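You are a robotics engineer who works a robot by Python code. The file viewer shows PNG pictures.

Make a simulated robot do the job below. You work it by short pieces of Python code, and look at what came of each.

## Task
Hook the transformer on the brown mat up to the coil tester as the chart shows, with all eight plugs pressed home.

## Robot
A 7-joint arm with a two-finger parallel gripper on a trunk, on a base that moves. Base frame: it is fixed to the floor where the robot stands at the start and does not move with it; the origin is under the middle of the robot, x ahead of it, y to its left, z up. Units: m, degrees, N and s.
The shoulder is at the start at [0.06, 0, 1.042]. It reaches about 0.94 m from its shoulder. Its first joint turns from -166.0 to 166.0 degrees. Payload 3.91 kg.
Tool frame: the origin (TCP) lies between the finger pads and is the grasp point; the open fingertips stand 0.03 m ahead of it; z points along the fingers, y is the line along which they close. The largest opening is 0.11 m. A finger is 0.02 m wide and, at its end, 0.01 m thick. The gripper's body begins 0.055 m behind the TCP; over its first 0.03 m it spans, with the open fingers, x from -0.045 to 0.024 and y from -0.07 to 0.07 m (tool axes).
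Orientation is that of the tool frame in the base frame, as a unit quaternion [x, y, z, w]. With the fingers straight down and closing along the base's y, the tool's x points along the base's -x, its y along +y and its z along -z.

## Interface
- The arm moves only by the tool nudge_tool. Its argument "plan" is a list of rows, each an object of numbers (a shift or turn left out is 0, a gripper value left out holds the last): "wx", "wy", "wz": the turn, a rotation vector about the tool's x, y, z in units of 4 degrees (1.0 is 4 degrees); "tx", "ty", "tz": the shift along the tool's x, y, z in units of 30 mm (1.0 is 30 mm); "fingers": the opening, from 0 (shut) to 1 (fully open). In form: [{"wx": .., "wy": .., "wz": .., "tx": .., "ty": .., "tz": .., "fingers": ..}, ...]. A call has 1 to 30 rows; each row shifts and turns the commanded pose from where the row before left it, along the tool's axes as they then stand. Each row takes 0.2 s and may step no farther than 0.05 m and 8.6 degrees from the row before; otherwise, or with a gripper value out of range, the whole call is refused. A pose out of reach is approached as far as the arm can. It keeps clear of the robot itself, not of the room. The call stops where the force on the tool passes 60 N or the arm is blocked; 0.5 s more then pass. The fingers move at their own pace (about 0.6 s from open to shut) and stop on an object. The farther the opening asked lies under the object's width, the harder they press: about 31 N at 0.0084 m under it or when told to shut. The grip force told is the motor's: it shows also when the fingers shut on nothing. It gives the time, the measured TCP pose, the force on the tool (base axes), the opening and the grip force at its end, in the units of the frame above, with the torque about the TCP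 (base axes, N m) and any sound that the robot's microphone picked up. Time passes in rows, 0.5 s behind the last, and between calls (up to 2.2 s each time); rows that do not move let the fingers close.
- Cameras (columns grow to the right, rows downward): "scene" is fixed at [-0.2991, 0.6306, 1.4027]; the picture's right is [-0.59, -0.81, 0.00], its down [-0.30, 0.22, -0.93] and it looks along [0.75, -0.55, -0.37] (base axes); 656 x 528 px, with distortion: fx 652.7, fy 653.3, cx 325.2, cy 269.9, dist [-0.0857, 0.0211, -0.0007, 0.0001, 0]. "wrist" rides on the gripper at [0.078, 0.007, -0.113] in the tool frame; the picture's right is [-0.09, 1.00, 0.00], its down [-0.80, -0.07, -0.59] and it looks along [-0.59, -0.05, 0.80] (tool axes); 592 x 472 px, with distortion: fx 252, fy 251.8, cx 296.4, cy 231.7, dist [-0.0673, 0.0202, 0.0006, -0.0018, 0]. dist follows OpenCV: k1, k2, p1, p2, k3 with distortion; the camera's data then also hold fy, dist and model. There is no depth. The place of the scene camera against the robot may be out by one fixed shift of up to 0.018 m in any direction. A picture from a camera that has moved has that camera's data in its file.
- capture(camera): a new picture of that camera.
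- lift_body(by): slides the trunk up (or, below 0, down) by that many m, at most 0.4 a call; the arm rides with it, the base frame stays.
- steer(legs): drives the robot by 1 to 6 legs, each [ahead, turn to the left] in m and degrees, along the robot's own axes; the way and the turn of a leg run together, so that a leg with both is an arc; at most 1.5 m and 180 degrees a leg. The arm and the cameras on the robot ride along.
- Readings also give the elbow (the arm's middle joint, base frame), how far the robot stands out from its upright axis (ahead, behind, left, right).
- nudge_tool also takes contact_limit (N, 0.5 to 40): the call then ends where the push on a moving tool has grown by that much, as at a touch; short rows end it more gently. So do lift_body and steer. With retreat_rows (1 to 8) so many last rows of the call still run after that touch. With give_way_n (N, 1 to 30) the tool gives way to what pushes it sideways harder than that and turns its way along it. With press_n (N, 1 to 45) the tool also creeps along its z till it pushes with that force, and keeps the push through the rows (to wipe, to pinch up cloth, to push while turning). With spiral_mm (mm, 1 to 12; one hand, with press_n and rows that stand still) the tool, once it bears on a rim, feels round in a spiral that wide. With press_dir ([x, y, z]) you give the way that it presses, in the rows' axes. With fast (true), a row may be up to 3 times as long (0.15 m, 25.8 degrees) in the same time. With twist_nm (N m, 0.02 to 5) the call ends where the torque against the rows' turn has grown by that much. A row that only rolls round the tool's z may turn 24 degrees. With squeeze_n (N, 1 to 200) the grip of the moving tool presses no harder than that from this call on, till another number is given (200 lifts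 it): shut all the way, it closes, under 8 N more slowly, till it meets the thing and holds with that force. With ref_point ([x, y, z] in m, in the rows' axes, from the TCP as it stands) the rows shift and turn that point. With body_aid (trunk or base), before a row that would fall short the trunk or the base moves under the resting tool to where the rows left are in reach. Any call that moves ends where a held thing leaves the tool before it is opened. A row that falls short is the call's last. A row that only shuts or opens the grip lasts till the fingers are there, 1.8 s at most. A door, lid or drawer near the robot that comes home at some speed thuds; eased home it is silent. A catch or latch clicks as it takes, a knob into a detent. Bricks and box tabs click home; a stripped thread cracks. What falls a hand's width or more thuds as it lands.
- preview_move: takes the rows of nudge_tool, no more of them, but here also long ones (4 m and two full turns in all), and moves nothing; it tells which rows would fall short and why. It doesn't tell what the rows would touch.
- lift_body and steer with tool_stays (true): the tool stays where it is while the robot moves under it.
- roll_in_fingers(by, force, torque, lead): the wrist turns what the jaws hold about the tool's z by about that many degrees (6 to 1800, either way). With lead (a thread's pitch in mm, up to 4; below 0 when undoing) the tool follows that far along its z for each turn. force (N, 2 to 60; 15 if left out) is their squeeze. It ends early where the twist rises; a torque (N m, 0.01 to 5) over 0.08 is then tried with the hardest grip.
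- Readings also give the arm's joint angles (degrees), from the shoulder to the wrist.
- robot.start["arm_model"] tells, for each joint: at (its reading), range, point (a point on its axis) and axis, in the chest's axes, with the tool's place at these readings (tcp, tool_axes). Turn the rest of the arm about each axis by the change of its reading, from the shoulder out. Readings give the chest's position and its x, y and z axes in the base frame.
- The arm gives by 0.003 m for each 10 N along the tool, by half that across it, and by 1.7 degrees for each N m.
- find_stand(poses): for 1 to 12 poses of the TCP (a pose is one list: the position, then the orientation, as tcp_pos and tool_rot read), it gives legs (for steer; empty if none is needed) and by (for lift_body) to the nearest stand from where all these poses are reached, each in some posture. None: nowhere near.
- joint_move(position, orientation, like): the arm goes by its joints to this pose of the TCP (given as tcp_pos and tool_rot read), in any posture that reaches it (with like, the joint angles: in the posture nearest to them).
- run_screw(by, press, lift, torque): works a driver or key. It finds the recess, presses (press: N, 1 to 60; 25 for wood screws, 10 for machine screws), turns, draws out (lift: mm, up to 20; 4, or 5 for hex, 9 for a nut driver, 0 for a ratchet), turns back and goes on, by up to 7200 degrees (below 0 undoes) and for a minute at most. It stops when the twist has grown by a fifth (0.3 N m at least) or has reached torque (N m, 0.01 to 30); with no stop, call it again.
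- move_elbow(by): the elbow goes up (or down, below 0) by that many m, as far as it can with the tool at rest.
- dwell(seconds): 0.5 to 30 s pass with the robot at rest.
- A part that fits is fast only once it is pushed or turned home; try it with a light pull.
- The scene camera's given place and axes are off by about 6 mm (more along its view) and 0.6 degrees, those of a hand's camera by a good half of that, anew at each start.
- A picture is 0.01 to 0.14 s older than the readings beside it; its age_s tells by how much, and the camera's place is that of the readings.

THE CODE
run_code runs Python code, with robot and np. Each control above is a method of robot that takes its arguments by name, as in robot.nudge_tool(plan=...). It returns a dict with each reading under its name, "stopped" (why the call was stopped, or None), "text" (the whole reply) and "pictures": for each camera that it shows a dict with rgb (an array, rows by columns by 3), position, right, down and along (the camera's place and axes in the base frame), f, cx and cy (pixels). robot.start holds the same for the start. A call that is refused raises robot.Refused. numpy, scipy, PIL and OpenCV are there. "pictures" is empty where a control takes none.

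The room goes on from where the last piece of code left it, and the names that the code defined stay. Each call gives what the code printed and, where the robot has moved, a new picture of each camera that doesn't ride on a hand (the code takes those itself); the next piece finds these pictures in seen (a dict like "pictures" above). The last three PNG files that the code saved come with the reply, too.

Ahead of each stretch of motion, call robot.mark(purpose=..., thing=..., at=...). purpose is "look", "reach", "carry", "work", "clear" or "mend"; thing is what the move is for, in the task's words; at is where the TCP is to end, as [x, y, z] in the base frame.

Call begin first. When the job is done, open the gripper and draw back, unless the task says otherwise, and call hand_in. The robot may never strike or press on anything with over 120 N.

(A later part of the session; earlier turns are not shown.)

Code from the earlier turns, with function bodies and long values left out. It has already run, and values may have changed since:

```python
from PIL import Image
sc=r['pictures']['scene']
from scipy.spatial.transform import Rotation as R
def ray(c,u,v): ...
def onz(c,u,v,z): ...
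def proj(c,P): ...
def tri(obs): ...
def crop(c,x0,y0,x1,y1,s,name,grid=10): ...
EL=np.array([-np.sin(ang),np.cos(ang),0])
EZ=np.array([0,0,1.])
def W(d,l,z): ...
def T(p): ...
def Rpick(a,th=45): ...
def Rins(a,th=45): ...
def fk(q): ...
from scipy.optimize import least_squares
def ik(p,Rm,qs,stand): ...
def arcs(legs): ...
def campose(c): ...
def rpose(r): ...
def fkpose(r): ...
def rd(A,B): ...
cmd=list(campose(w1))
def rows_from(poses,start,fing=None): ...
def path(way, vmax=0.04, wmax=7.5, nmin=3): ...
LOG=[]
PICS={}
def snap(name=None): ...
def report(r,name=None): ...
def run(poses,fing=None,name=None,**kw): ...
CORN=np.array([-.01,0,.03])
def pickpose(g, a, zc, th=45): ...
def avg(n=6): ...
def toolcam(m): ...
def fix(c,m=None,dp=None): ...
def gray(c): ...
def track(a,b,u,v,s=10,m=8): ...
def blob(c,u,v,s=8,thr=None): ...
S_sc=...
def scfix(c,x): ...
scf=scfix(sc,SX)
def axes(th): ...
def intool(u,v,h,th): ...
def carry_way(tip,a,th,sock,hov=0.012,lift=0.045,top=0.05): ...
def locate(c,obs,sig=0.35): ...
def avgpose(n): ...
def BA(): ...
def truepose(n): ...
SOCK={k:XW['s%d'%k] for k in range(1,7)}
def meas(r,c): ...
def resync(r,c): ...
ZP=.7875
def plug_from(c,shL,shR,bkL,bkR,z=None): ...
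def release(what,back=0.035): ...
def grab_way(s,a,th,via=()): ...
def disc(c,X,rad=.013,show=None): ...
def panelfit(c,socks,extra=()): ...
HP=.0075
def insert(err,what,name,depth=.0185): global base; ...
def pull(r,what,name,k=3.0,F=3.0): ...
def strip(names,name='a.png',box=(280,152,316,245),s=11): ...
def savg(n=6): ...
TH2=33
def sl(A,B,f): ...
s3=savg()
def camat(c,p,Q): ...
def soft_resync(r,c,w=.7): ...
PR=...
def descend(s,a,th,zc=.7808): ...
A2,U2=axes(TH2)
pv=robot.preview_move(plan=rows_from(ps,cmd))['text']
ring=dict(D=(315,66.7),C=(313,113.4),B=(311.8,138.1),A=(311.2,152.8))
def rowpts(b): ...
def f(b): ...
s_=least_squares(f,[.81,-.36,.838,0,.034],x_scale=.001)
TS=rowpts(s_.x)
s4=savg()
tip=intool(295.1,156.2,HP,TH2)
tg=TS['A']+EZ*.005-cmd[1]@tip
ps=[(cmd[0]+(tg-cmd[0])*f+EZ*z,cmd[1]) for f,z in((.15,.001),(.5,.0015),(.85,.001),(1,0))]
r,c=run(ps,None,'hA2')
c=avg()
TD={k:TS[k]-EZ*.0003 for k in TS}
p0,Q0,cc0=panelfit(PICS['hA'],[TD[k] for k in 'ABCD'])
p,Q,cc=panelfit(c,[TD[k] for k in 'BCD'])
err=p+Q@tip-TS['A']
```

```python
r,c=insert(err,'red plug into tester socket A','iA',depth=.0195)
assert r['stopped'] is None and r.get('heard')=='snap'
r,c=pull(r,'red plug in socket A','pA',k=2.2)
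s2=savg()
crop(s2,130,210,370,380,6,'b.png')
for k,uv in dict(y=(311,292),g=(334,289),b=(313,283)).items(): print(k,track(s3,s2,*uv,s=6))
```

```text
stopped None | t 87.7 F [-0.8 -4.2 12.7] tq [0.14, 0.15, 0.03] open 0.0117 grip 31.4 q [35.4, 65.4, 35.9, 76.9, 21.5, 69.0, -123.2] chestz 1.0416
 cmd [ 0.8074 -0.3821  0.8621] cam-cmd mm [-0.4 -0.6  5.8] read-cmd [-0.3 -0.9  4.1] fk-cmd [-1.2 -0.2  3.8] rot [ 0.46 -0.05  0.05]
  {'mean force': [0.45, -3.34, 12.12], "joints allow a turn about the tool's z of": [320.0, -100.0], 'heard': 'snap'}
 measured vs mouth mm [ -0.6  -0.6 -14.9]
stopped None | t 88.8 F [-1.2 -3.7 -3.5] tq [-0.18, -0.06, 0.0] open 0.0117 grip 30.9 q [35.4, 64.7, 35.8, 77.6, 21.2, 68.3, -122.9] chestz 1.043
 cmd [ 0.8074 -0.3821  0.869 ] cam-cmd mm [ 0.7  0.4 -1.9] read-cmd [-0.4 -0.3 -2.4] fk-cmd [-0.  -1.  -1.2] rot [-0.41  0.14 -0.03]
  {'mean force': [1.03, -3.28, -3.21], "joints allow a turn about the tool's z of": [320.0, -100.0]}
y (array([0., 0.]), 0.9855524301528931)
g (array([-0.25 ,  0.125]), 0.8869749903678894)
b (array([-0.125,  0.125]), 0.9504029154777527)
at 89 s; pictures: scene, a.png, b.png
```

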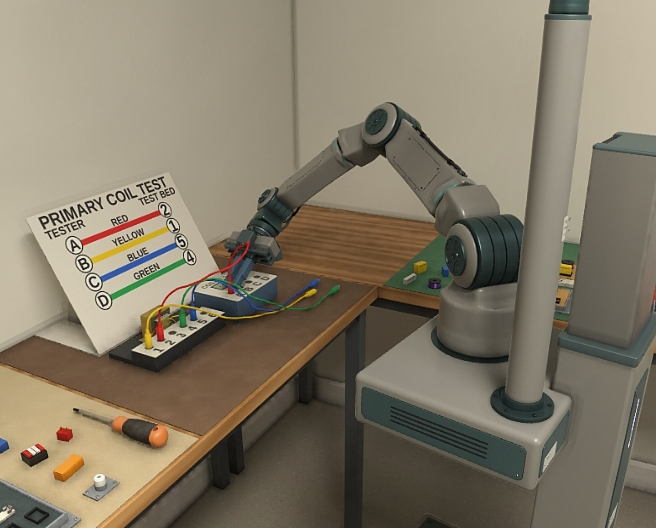

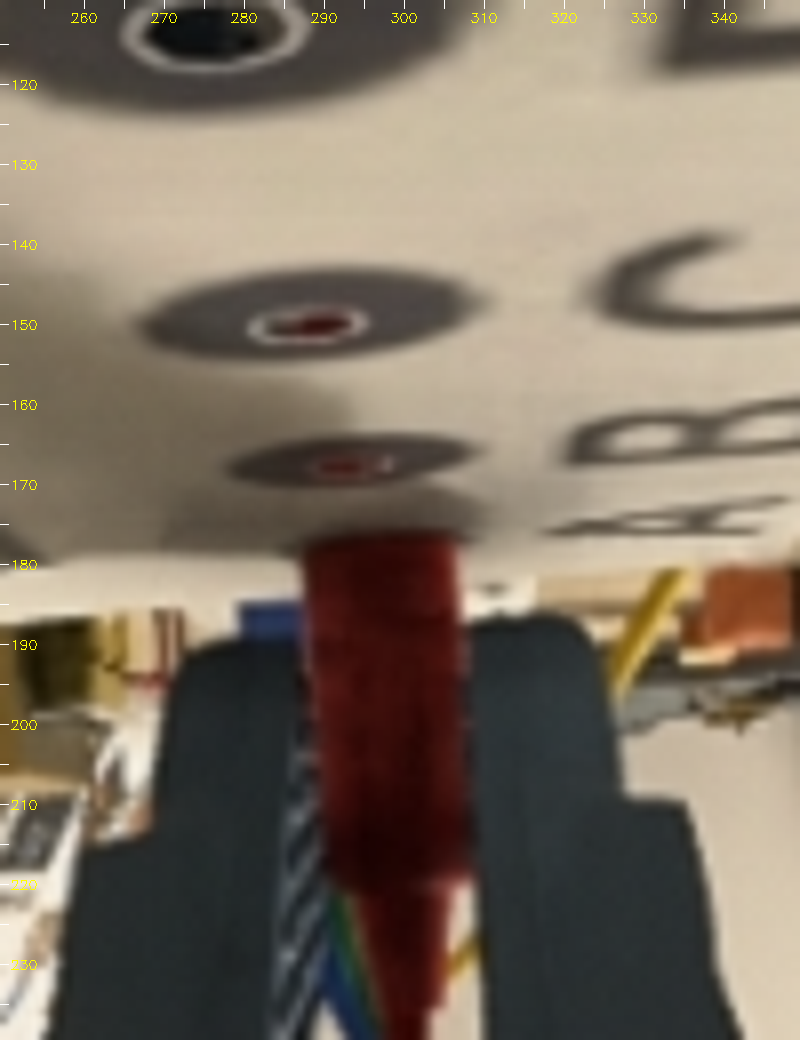

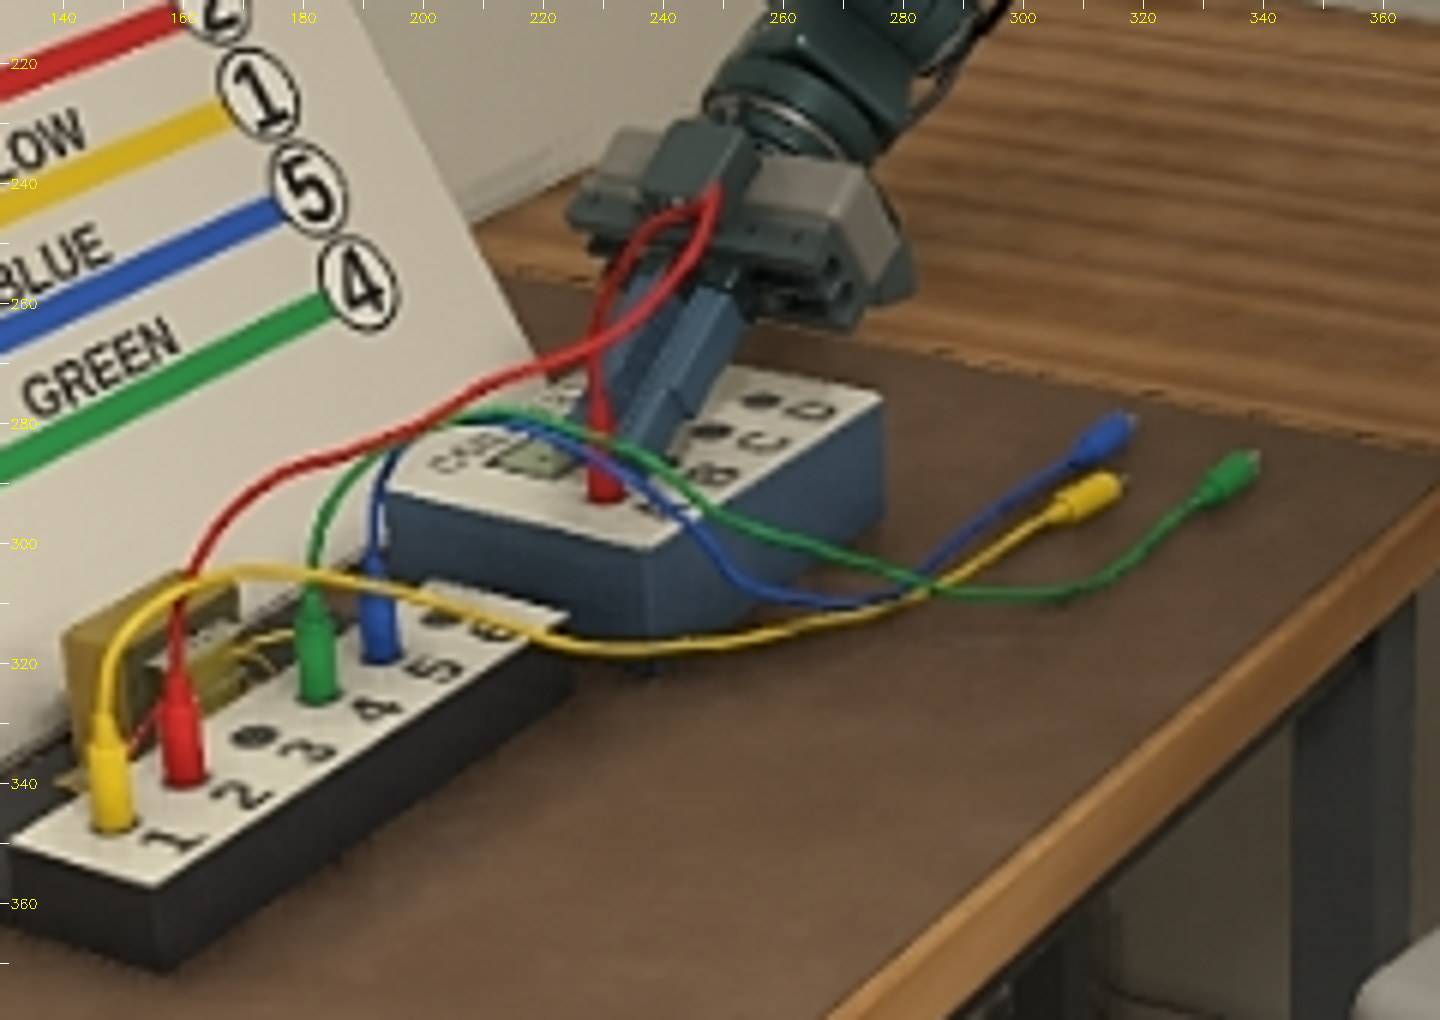

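```python
r,c=release('red plug in socket A');PICS['cA']=c
crop(c,200,90,400,275,6,'a.png',5)
s2=savg();crop(s2,130,210,370,380,6,'b.png')
TH3=31
s,a=PR['y'];ZC=.7813
def grab_way2(s,a,th,via=(),sb=.022):
    tg=pickpose(s-a*sb,a,ZC,th)
    ps=path([tuple(cmd),*via,(tg[0]+EZ*.045,tg[1]),(tg[0]+EZ*.012,tg[1])],vmax=.035,wmax=7.3)
    return ps+[(tg[0]+EZ*z,tg[1]) for z in(.006,.002,0)]
ps=grab_way2(s,a,TH3,via=[(W(.76,-.495,.925),sl(cmd[1],Rpick(a,TH3),.42))])
def boxclear(ps):
    pts=np.array([[x,y,z] for x in(-.024,.024) for y in np.linspace(-.056,.056,9) for z in(-.055,-.085)]+[[-.045,y,z] for y in(-.02,.02) for z in(-.055,-.085)]+[[x,y,.03] for x in(-.01,.01) for y in(-.023,.023)]+[[.09,y,-.108] for y in(-.01,.025)])
    out=[]
    for p,Q in ps:
        X=T(p+pts@Q.T);lo=np.array([.766,-.489,.78]);hi=np.array([.888,-.327,.838])
        out.append(np.linalg.norm(np.maximum(0,np.maximum(lo-X,X-hi)),axis=1).min())
    return np.round(np.array(out)*1e3)
for p,Q in ps: print(T(p+Q@CORN),T(p+Q@[-.045,0,-.055]))
print(boxclear(ps),robot.preview_move(plan=rows_from(ps,cmd))['text'])
```

```text
stopped None | t 90.7 F [-0.1 -0.4 -0.1] tq [-0.06, 0.0, -0.01] open 0.0256 grip 0.0 q [36.8, 64.2, 35.6, 74.1, 20.7, 73.3, -122.0] chestz 1.0431
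 cmd [ 0.8074 -0.4115  0.888 ] cam-cmd mm [-1.1  1.7  0.2] read-cmd [-0.1 -0.4 -0.5] fk-cmd [ 0.5  0.2 -0.2] rot [ 0.11  0.25 -0.09]
  {"joints allow a turn about the tool's z of": [320.0, -100.0]}
[ 0.8056 -0.385   0.882 ] [ 0.8057 -0.4356  0.9588]
[ 0.8002 -0.3975  0.887 ] [ 0.8005 -0.4426  0.9671]
[ 0.7915 -0.4177  0.8938] [ 0.7921 -0.4534  0.9785]
[ 0.7813 -0.4403  0.8991] [ 0.7826 -0.464   0.9879]
[ 0.7715 -0.4593  0.9014] [ 0.7736 -0.4707  0.9926]
[ 0.7621 -0.4734  0.9007] [ 0.7652 -0.4722  0.9926]
[ 0.7526 -0.4834  0.8969] [ 0.7568 -0.4696  0.9877]
[ 0.742  -0.493   0.8901] [ 0.7475 -0.4669  0.9781]
[ 0.7313 -0.502   0.8804] [ 0.7383 -0.4642  0.9639]
[ 0.7216 -0.5102  0.8683] [ 0.73   -0.4614  0.9457]
[ 0.7138 -0.5175  0.8539] [ 0.7237 -0.4586  0.9238]
[ 0.7088 -0.5234  0.8376] [ 0.7203 -0.4557  0.8986]
[ 0.7077 -0.5264  0.821 ] [ 0.7201 -0.4537  0.8759]
[ 0.7077 -0.5264  0.8005] [ 0.7201 -0.4537  0.8553]
[ 0.7077 -0.5264  0.7933] [ 0.7201 -0.4537  0.8481]
[ 0.7077 -0.5264  0.7873] [ 0.7201 -0.4537  0.8421]
[ 0.7077 -0.5264  0.7833] [ 0.7201 -0.4537  0.8381]
[ 0.7077 -0.5264  0.7813] [ 0.7201 -0.4537  0.8361]
[27. 33. 41. 48. 53. 55. 56. 52. 46. 44. 46. 51. 46. 28. 21. 15. 11.  9.] every row is in reach
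at 91 s; pictures: scene, a.png, b.png
```

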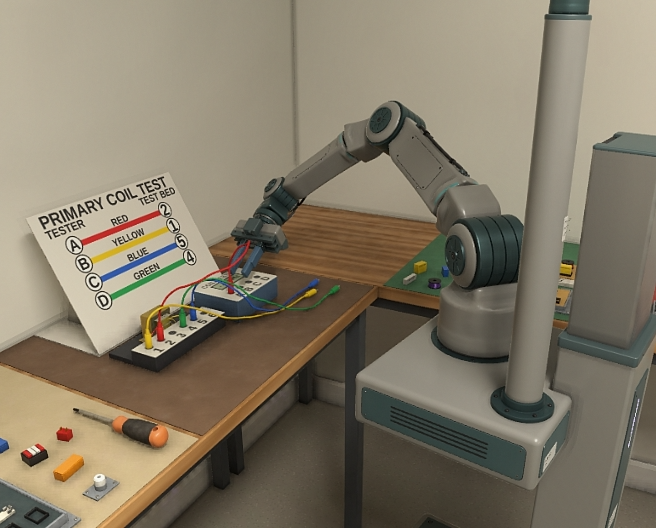

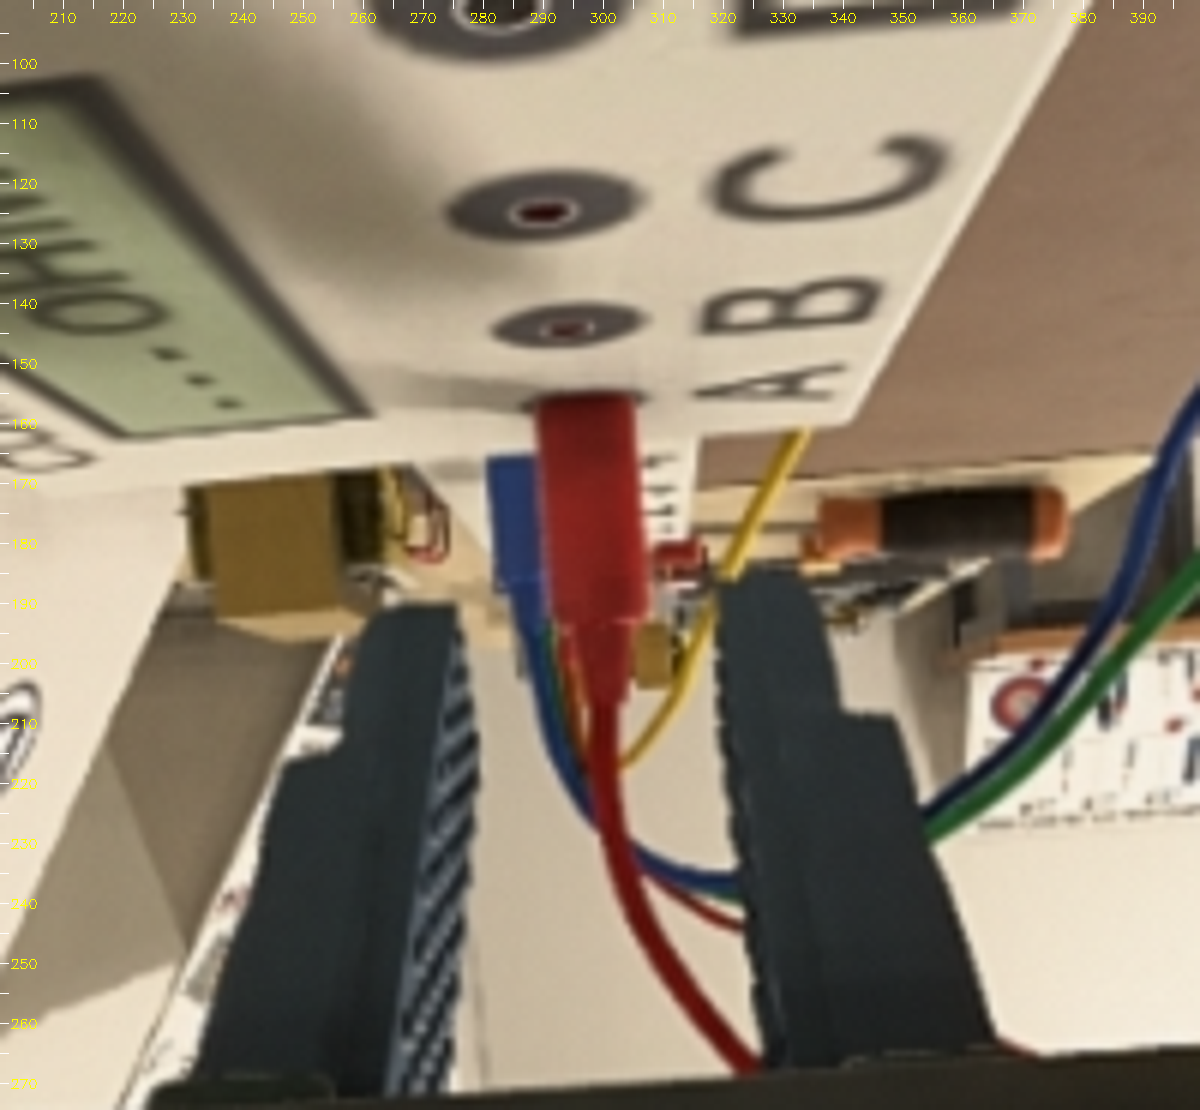

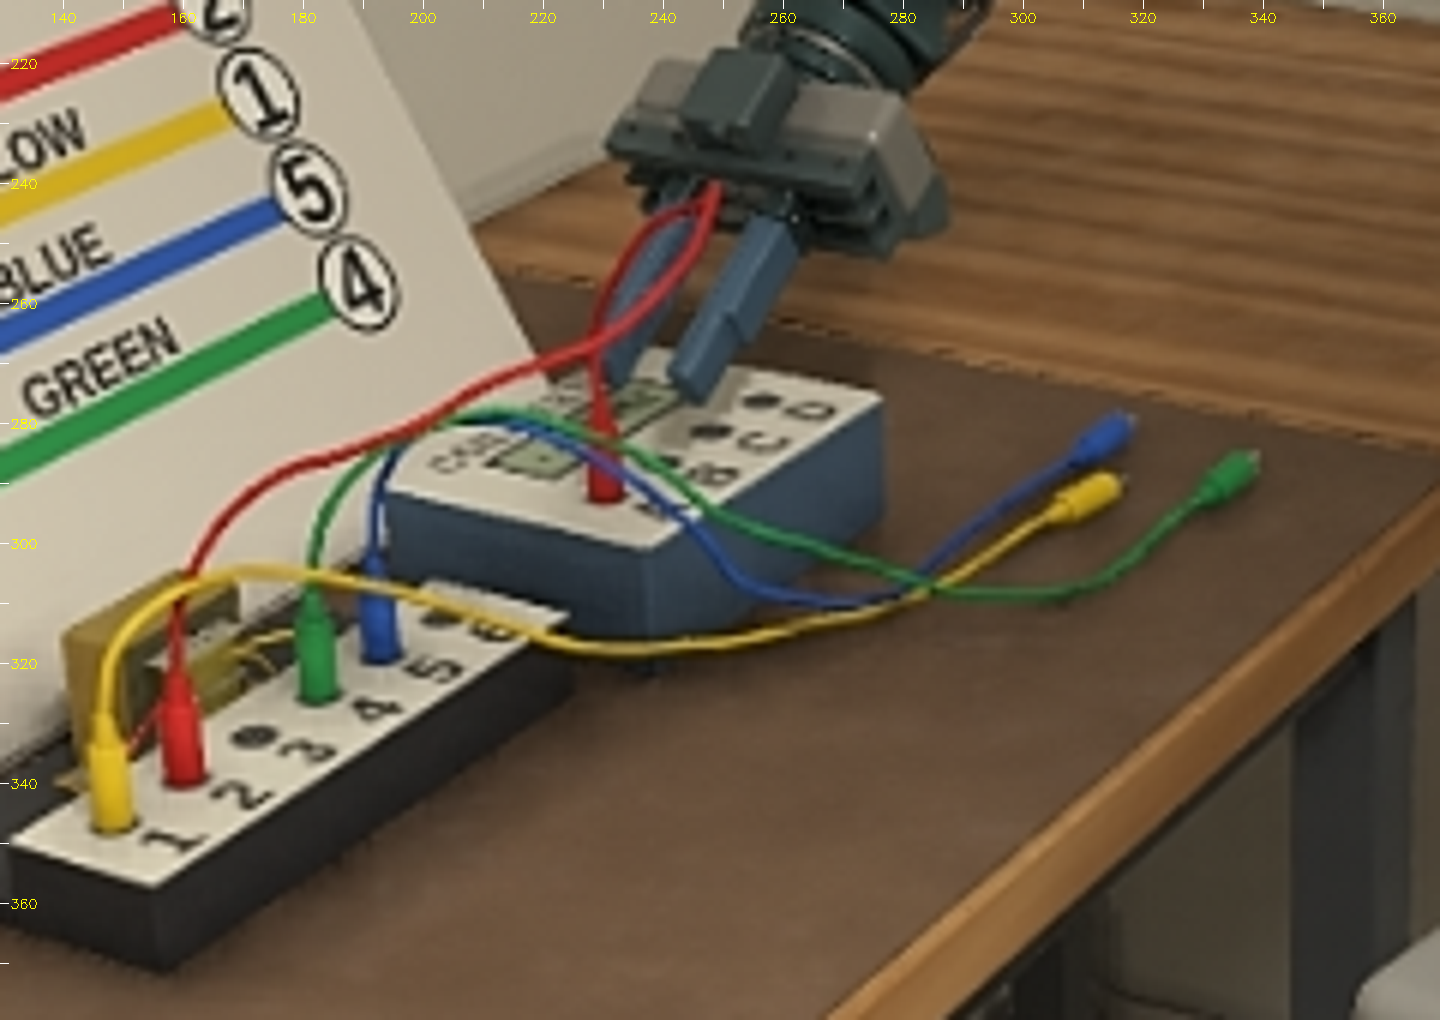

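```python
o,d=ray(s2,248.5,240.5)
for l_ in(-.30,-.34,-.38): print(T(o+d*(l_-o@EL)/(d@EL)))
robot.mark(purpose='reach',thing='yellow lead, tester plug',at=list(ps[-1][0]))
r,c=run(ps+[ps[-1],ps[-1]],[None]*(len(ps)+1)+[0],'gyr')
c=avg();PICS['gyr']=c
crop(c,220,120,380,275,7,'a.png',5)
s2=savg();crop(s2,130,190,370,380,5,'b.png')
```

```text
[ 0.7121 -0.3     0.9886]
[ 0.7402 -0.34    0.9719]
[ 0.7682 -0.38    0.9552]
stopped None | t 95.1 F [ 0.1  0.3 -0.1] tq [0.03, 0.01, 0.02] open 0.0113 grip 31.4 q [-7.1, 46.6, -13.8, 107.0, -41.4, 33.3, -56.0] chestz 1.0431
 cmd [ 0.7088 -0.5197  0.8122] cam-cmd mm [-0.1 -0.4  1.3] read-cmd [-0.3 -0.3  0.4] fk-cmd [-0.6  0.1  0.8] rot [-0.15  0.21  0.03]
  {'mean force': [0.26, -0.02, 0.01], "joints allow a turn about the tool's z of": [310.0, -130.0]}
at 95 s; pictures: scene, a.png, b.png
```

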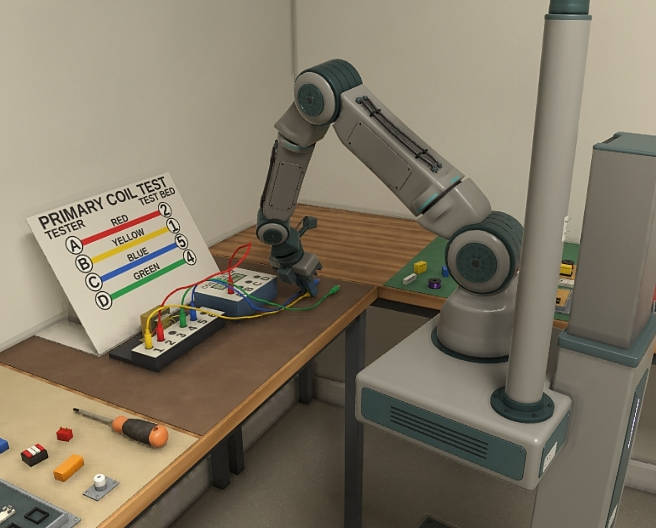

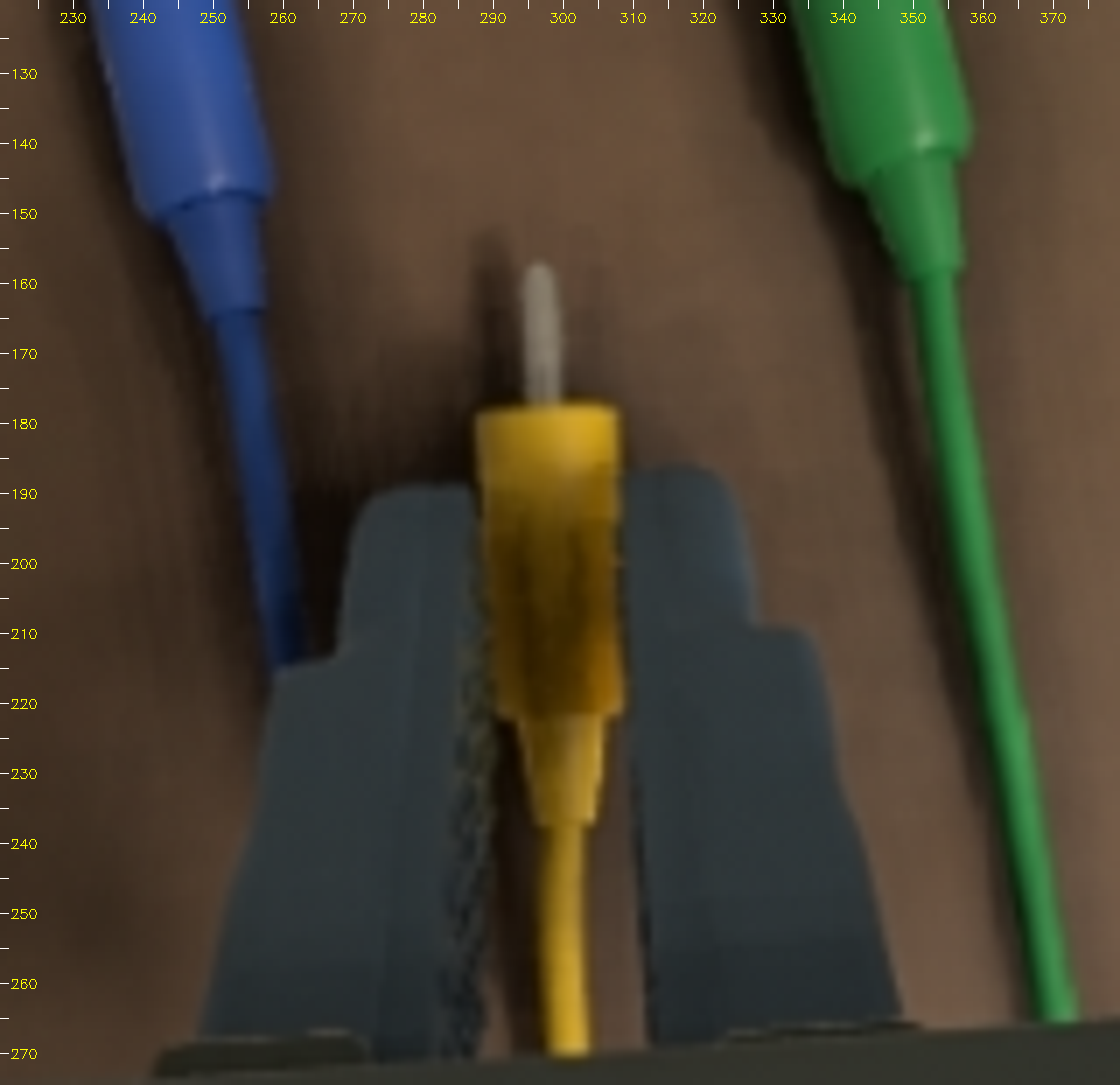

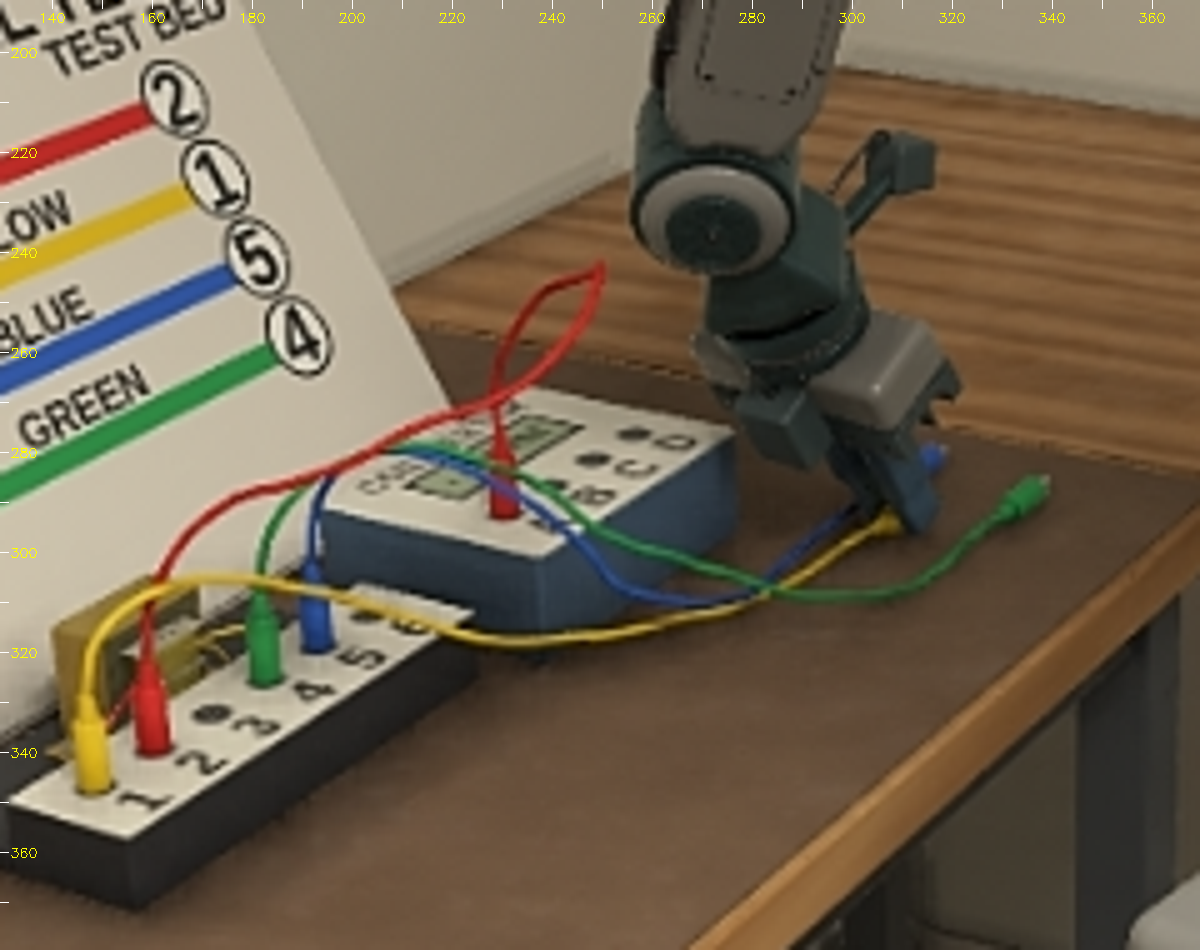

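```python
def cornerz(n):
    L=[l for l in LOG if l[0]==n][0];r_=L[1];Q=L[5];return ((L[4]+rpose(r_)[0]+fkpose(r_)[0])/3+Q@CORN)[2]
for n,socks,S,th,g in(('p4',[SOCK[2],SOCK[3]],SOCK[4],38,'gg'),('pA',[TD['B'],TD['C'],TD['D']],TS['A'],33,'grr')):
    p,Q,cc=panelfit(PICS[n],socks);x=Q.T@(S-p);a_,u_=axes(th)
    print(n,'along',(x-CORN)@a_,'h',(x-CORN)@u_,'y',x[1],'corner z',cornerz(g))
print([ (n,round(cornerz(n),4)) for n in('gb','gg','gr','gy','grr','gyr')])
crop(PICS['gyr'],200,50,380,200,7,'a.png',5)
crop(PICS['grr'],80,50,290,230,6,'b.png',5)
```

```text
dp [ 0.1  0.1 -0.8] [-0.03 -0.   -0.19] res px [ 0.2 -0.1 -0.3  0.1]
  disc [285.9 142.6] [15.5 15.9]
  disc [293.3 167.1] [15.8 16.7]
 dp [ 0.1  0.1 -0.8] [-0.03 -0.   -0.19] res px [ 0.2 -0.1 -0.3  0.1]
p4 along 0.020552860910857534 h 0.008172173651167396 y 0.00015767128005715343 corner z 0.7806821570508036
 dp [-4.9  2.8 -0.7] [-0.48  0.02  2.64] res px [-1.5  0.1  5.3 -1.  -2.7  0.6]
  disc [291.8 167.7] [14.  15.2]
  disc [271.8 152.9] [23.5 27.1]
  disc [276.6 111.7] [14.5 15. ]
 dp [-1.5 -0.1  1.1] [-0.08  0.01  0.47] res px [ 0.4 -0.1 -0.2  0. ]
pA along 0.02310473095545546 h 0.007241931114872685 y -0.0007563853457400123 corner z 0.7804034505751101
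[('gb', np.float64(0.7802)), ('gg', np.float64(0.7807)), ('gr', np.float64(0.7801)), ('gy', np.float64(0.7806)), ('grr', np.float64(0.7804)), ('gyr', np.float64(0.7822))]
at 95 s; pictures: a.png, b.png
```

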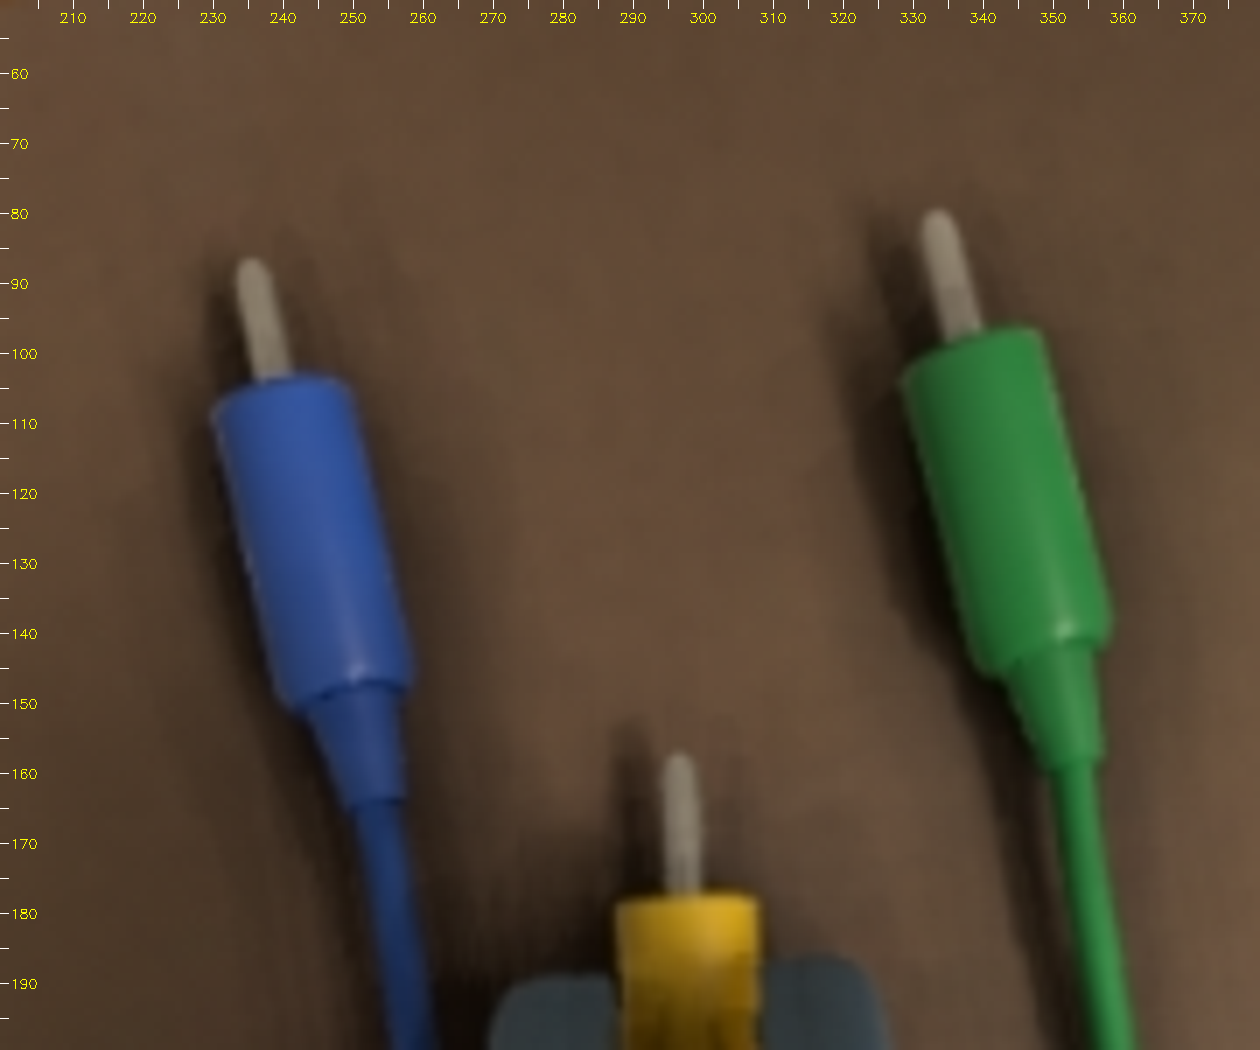

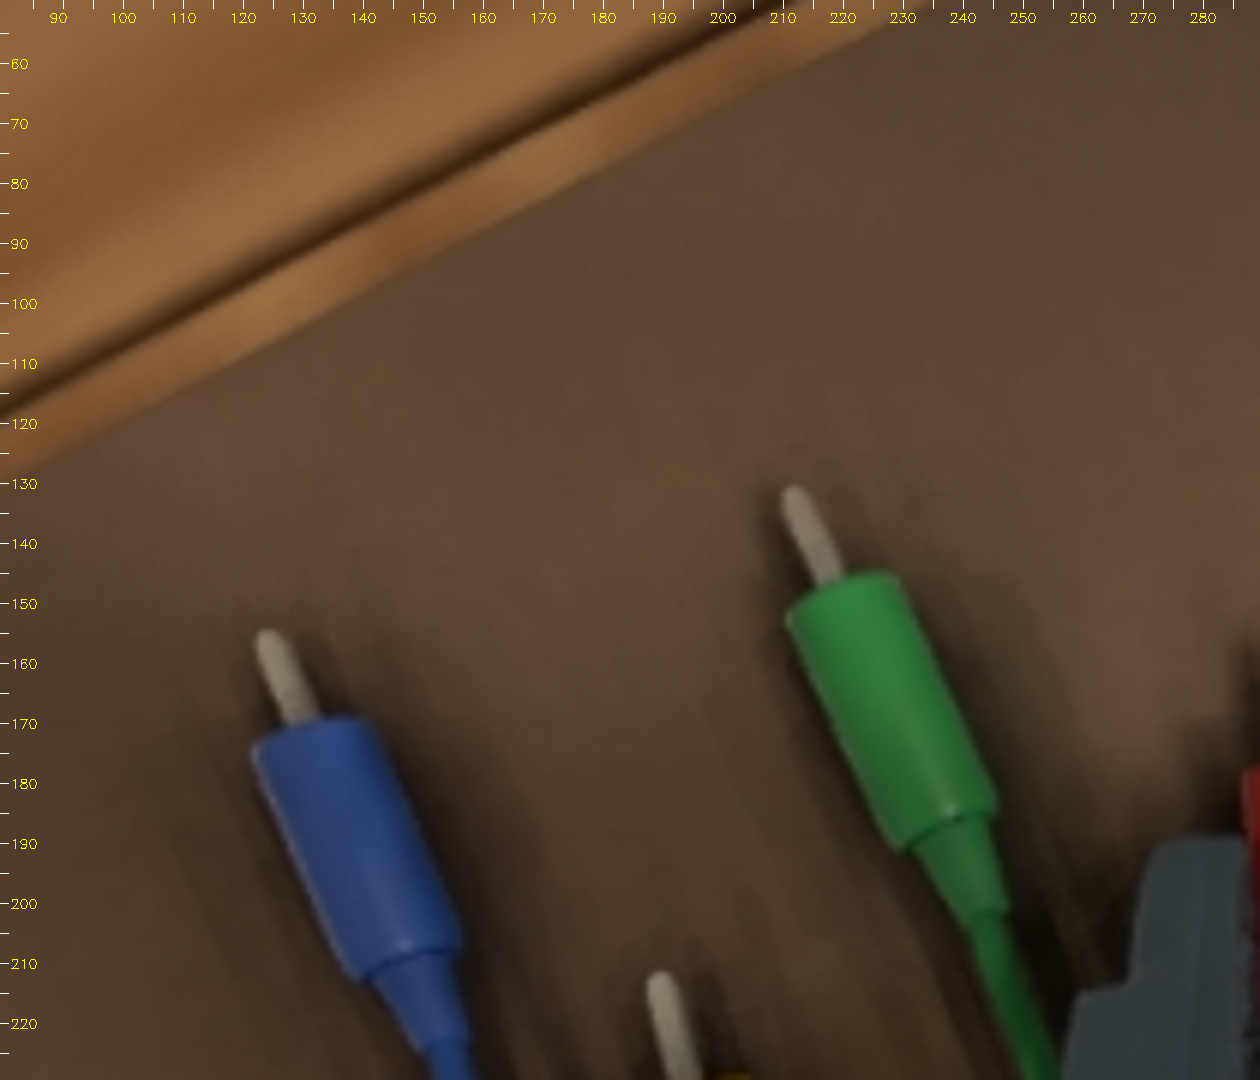

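```python
def mcam(n):
    L=[l for l in LOG if l[0]==n][0];r_=L[1];c_=PICS[n];return camat(c_,meas(r_,c_),R.from_matrix([campose(c_)[1],rpose(r_)[1],fkpose(r_)[1]]).mean().as_matrix())
ds={}
for n,(b,g) in dict(hr=((163.8,171),(234.2,151)),grr=((123.7,154.3),(211.6,130.3)),gyr=((235.2,86.3),(333.3,79.3))).items():
    cc=mcam(n);B,G=onz(cc,*b,ZP),onz(cc,*g,ZP);ds[n]=np.linalg.norm(B-G);print(n,T(B),T(G),ds[n])
dz=(ds['grr']/ds['gyr']-1)*.16;print('extra height',dz)
hy=float(np.clip(.0074-(cornerz('gyr')-cornerz('grr'))-.5*dz,.005,.0074));print(hy)
A3,U3=axes(TH3)
tip=intool(296.5,156.8,hy,TH3)
ps=path(carry_way(tip,-EL,TH3,TS['B'],hov=.009,top=.042,lift=.055),vmax=.028,wmax=7)
for p,Q in ps: print(T(p+Q@tip),T(p+Q@CORN)[2].round(3),T(p+Q@[-.045,0,-.055]))
pv=robot.preview_move(plan=rows_from(ps,cmd))['text'];print(boxclear(ps),pv)
```

```text
hr [ 0.7284 -0.6167  0.7875] [ 0.6653 -0.6047  0.7875] 0.06417772085443618
grr [ 0.7274 -0.6167  0.7875] [ 0.6649 -0.6043  0.7875] 0.06370594148603222
gyr [ 0.7273 -0.6176  0.7875] [ 0.6653 -0.6053  0.7875] 0.06325663033723188
extra height 0.0011364782383253313
0.005064992980390504
[ 0.7007 -0.5624  0.7915] 0.787 [ 0.7204 -0.4537  0.8429]
[ 0.7023 -0.5597  0.8069] 0.804 [ 0.7214 -0.4533  0.863 ]
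[ 0.7057 -0.5544  0.8296] 0.829 [ 0.7237 -0.4522  0.8935]
[ 0.7109 -0.5461  0.8449] 0.849 [ 0.7275 -0.4507  0.9189]
[ 0.7184 -0.5339  0.8549] 0.863 [ 0.7331 -0.4486  0.9406]
[ 0.7277 -0.519   0.8637] 0.877 [ 0.7406 -0.4453  0.9598]
[ 0.7381 -0.5026  0.8711] 0.889 [ 0.7492 -0.4417  0.9759]
[ 0.7489 -0.4856  0.8763] 0.898 [ 0.7582 -0.4385  0.9882]
[ 0.7593 -0.4691  0.8789] 0.904 [ 0.7669 -0.4365  0.996 ]
[ 0.7688 -0.4536  0.8785] 0.907 [ 0.7748 -0.4362  0.9989]
[ 0.7786 -0.4381  0.8764] 0.908 [ 0.7832 -0.4362  0.9981]
[ 0.7882 -0.4229  0.8728] 0.907 [ 0.7915 -0.4365  0.9938]
[ 0.797  -0.409   0.8675] 0.903 [ 0.7993 -0.4379  0.9858]
[ 0.8032 -0.3989  0.8617] 0.899 [ 0.8047 -0.4402  0.9763]
[ 0.8062 -0.3942  0.8512] 0.888 [ 0.8074 -0.4419  0.9632]
[ 0.8071 -0.3928  0.846 ] 0.883 [ 0.8081 -0.4425  0.9572]
[15. 35. 44. 36. 33. 39. 48. 55. 59. 60. 58. 55. 50. 44. 33. 28.] every row is in reach
at 95 s; pictures: scene
```

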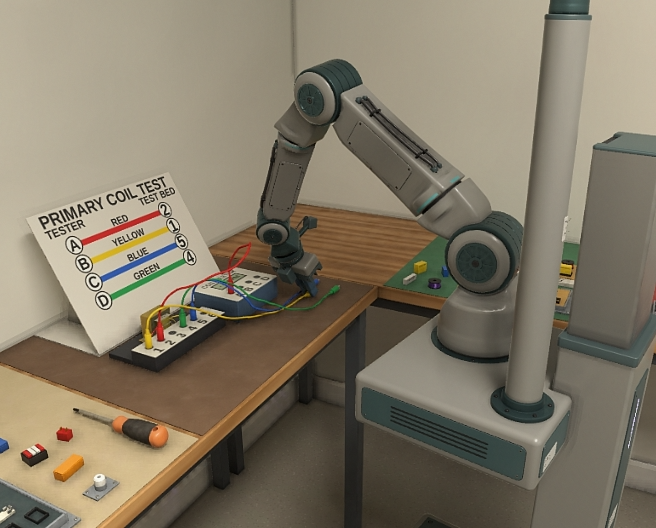

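```python
hy=.0056
tip=intool(296.5,156.8,hy,TH3)
ps=path(carry_way(tip,-EL,TH3,TS['B'],hov=.009,top=.042,lift=.055),vmax=.028,wmax=7)
robot.mark(purpose='carry',thing='yellow plug to tester socket B',at=list(ps[-1][0]))
r,c=run(ps,None,'hB')
c=avg();PICS['hB']=c
crop(c,230,50,370,240,6,'w.png',5)
strip(['gyr','hB'],'a.png',box=(280,148,316,245))
p,Q,cc=panelfit(c,[TD[k] for k in 'BCD'])
err=p+Q@tip-TS['B'];print('tip-sock mm',(T(err)*1e3).round(1))
s2=savg();crop(s2,130,190,370,380,5,'b.png')
```

```text
stopped None | t 98.8 F [-0.7 -0.8 -1.1] tq [0.0, 0.02, -0.02] open 0.0113 grip 30.8 q [38.3, 65.4, 37.2, 73.1, 20.5, 74.6, -122.0] chestz 1.0431
 cmd [ 0.8081 -0.418   0.8902] cam-cmd mm [-2.   0.6  3.1] read-cmd [-1.8  0.1  1.6] fk-cmd [-0.5 -0.1  0.9] rot [ 0.05 -0.13 -0.18]
  {"joints allow a turn about the tool's z of": [320.0, -90.0]}
 dp [ 1.   0.  -1.7] [-0.02 -0.01  0.06] res px [ 0.1  0.  -0.  -0.1 -0.   0. ]
  disc [294. 140.] [15.7 15.9]
  disc [290.2 122.2] [15.7 15.8]
  disc [283.5  91.8] [15.5 15.7]
 dp [ 1.1  0.4 -1.8] [-0.05 -0.01  0.05] res px [ 0.  -0.1 -0.  -0.  -0.   0. ]
tip-sock mm [-0.7  1.  10.2]
at 99 s; pictures: scene, w.png, a.png, b.png
```

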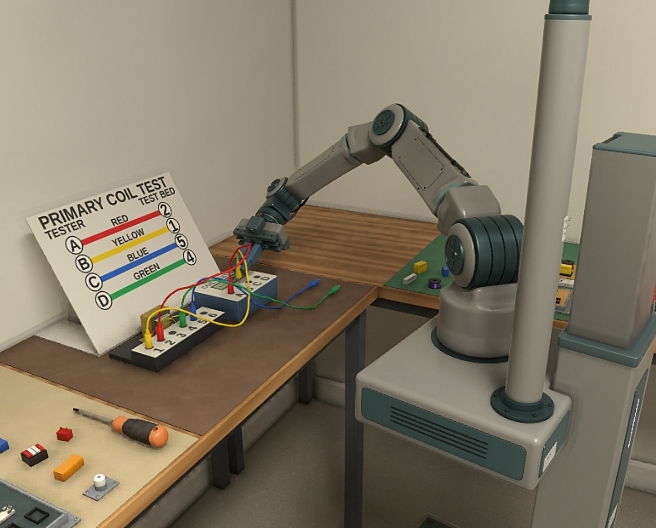

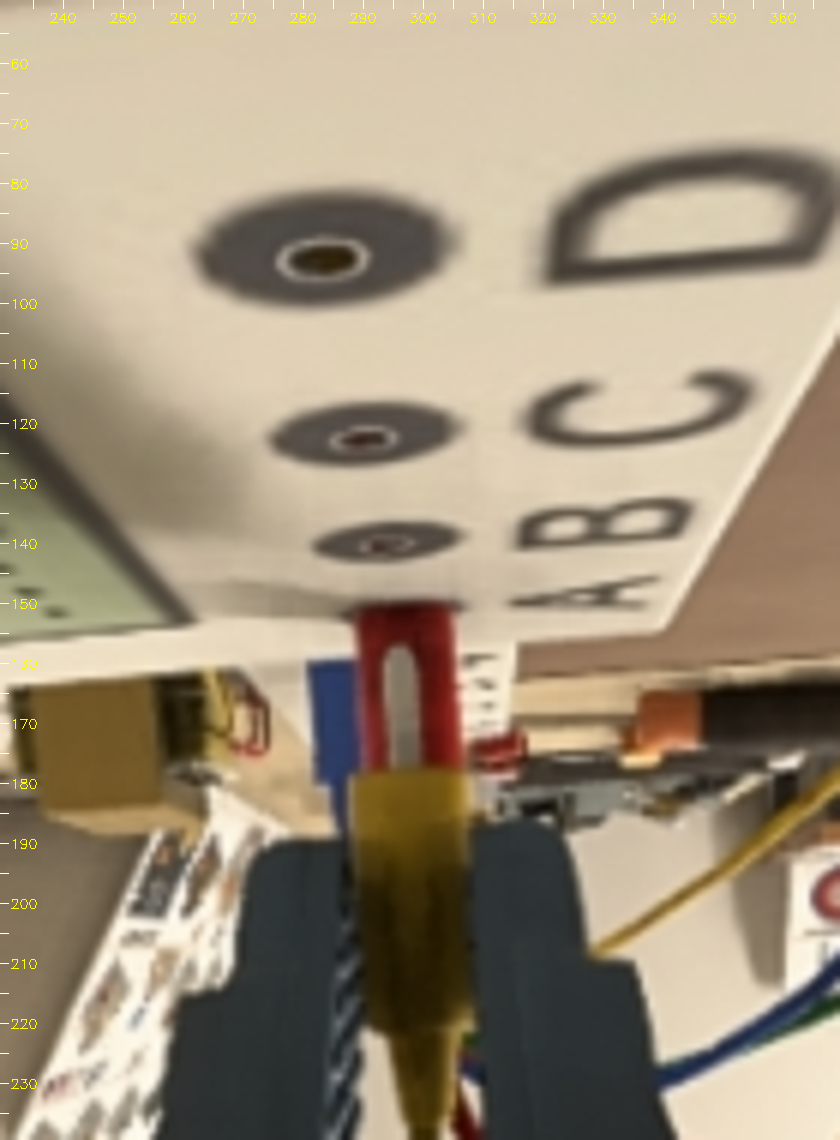

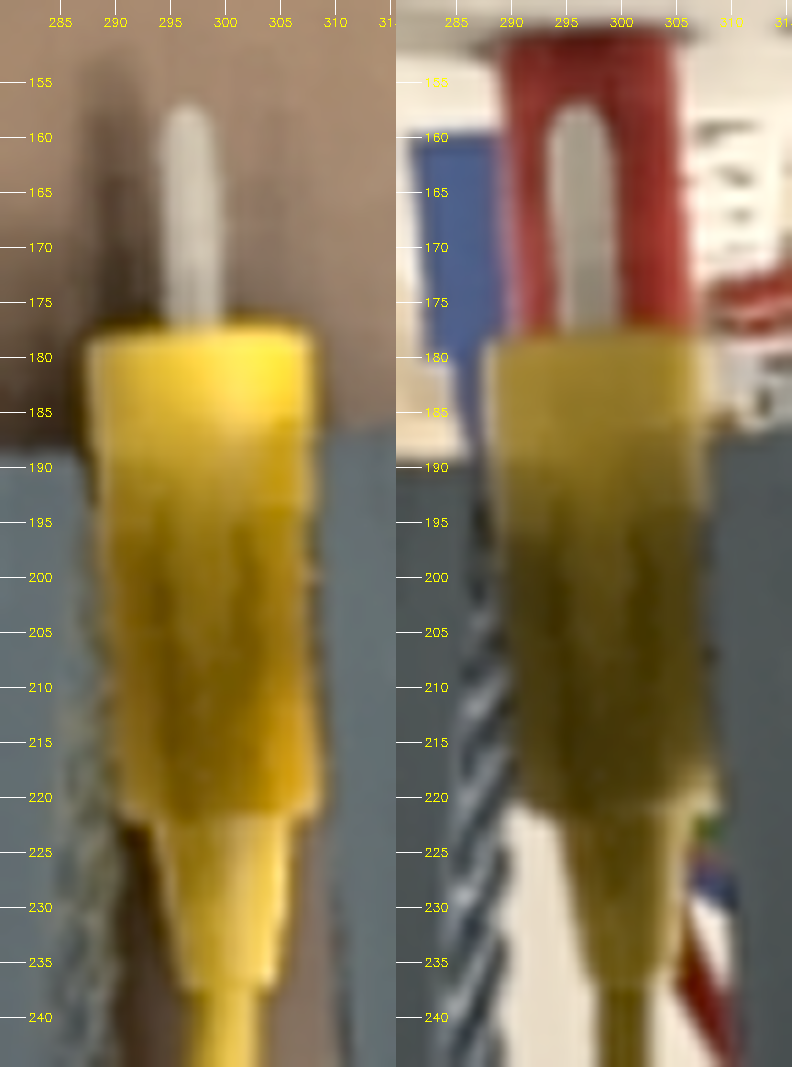

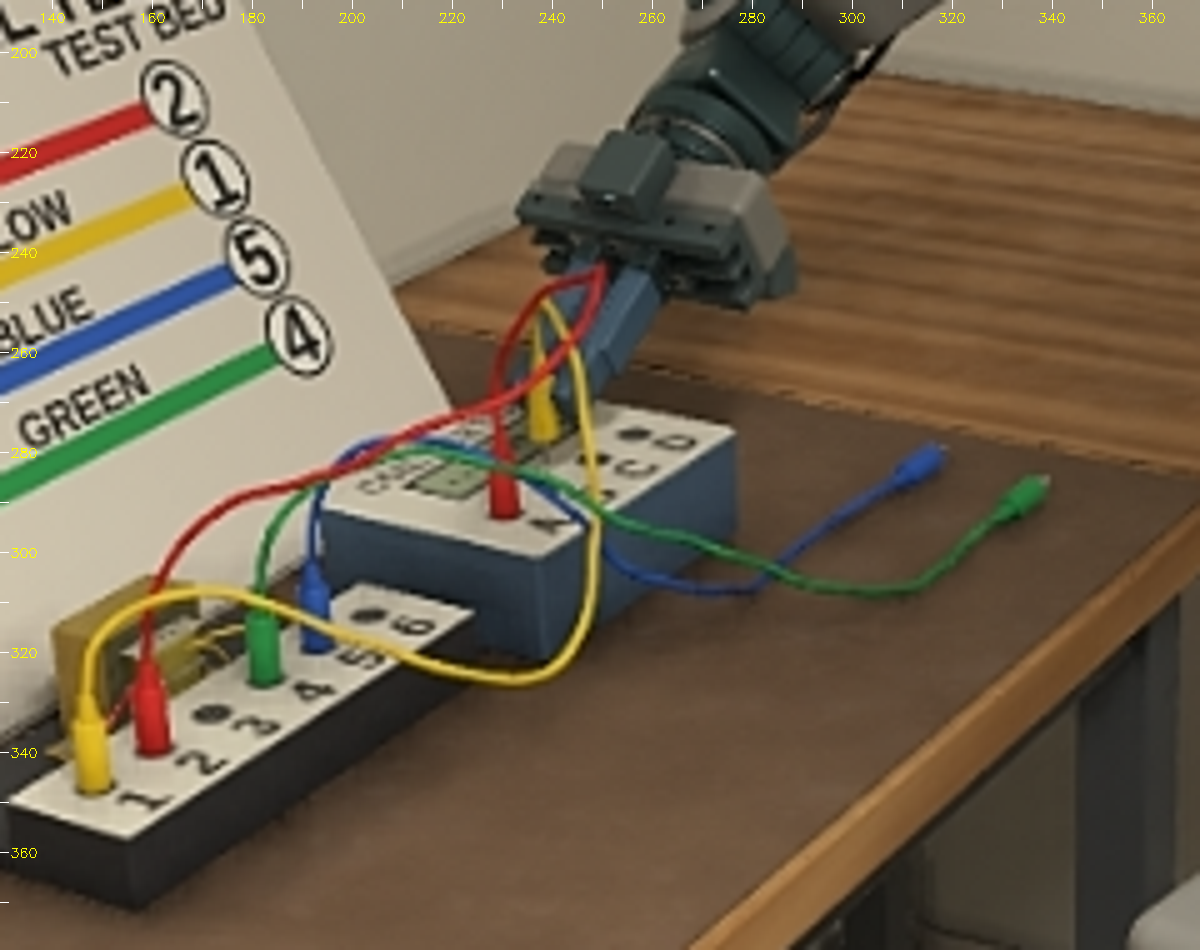

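```python
tip=intool(296.3,156.7,hy,TH3);err=p+Q@tip-TS['B'];print(T(err)*1e3)
r,c=insert(err,'yellow plug into tester socket B','iB',depth=.0195)
assert r['stopped'] is None and r.get('heard')=='snap'
r,c=pull(r,'yellow plug in socket B','pB',k=2.2)
s2=savg()
crop(s2,130,210,370,380,6,'b.png')
for k,uv in dict(g=(334,289),b=(314,281)).items(): print(k,track(s3,s2,*uv,s=5))
```

```text
[-0.6002  1.0417 10.1614]
stopped None | t 101.8 F [-2.9 -1.5 14.6] tq [0.23, 0.2, 0.11] open 0.0113 grip 31.3 q [37.7, 68.7, 36.6, 71.0, 19.7, 74.8, -123.3] chestz 1.0426
 cmd [ 0.8087 -0.4191  0.8605] cam-cmd mm [-2.7 -0.7  6.2] read-cmd [-0.6 -0.9  4.6] fk-cmd [-2.8 -1.8  5. ] rot [ 0.64 -0.1   0.25]
  {'mean force': [-2.01, -2.48, 15.17], "joints allow a turn about the tool's z of": [320.0, -90.0], 'heard': 'snap'}
 measured vs mouth mm [ -2.1  -1.1 -14.2]
stopped None | t 102.9 F [-1.8 -0.5 -4.7] tq [-0.15, -0.01, 0.06] open 0.0113 grip 30.8 q [37.6, 67.9, 36.4, 71.8, 19.4, 74.2, -122.9] chestz 1.0426
 cmd [ 0.8087 -0.4191  0.8688] cam-cmd mm [-0.7  0.9 -1.4] read-cmd [-1.   0.8 -2.8] fk-cmd [-1.4 -1.5 -2.7] rot [-0.27  0.15  0.16]
  {'mean force': [-2.16, -2.48, -4.27], "joints allow a turn about the tool's z of": [320.0, -90.0]}
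g (array([-0.375,  0.   ]), 0.8838769793510437)
b (array([ 0.   , -0.125]), 0.8284367322921753)
at 103 s; pictures: scene, a.png, b.png
```

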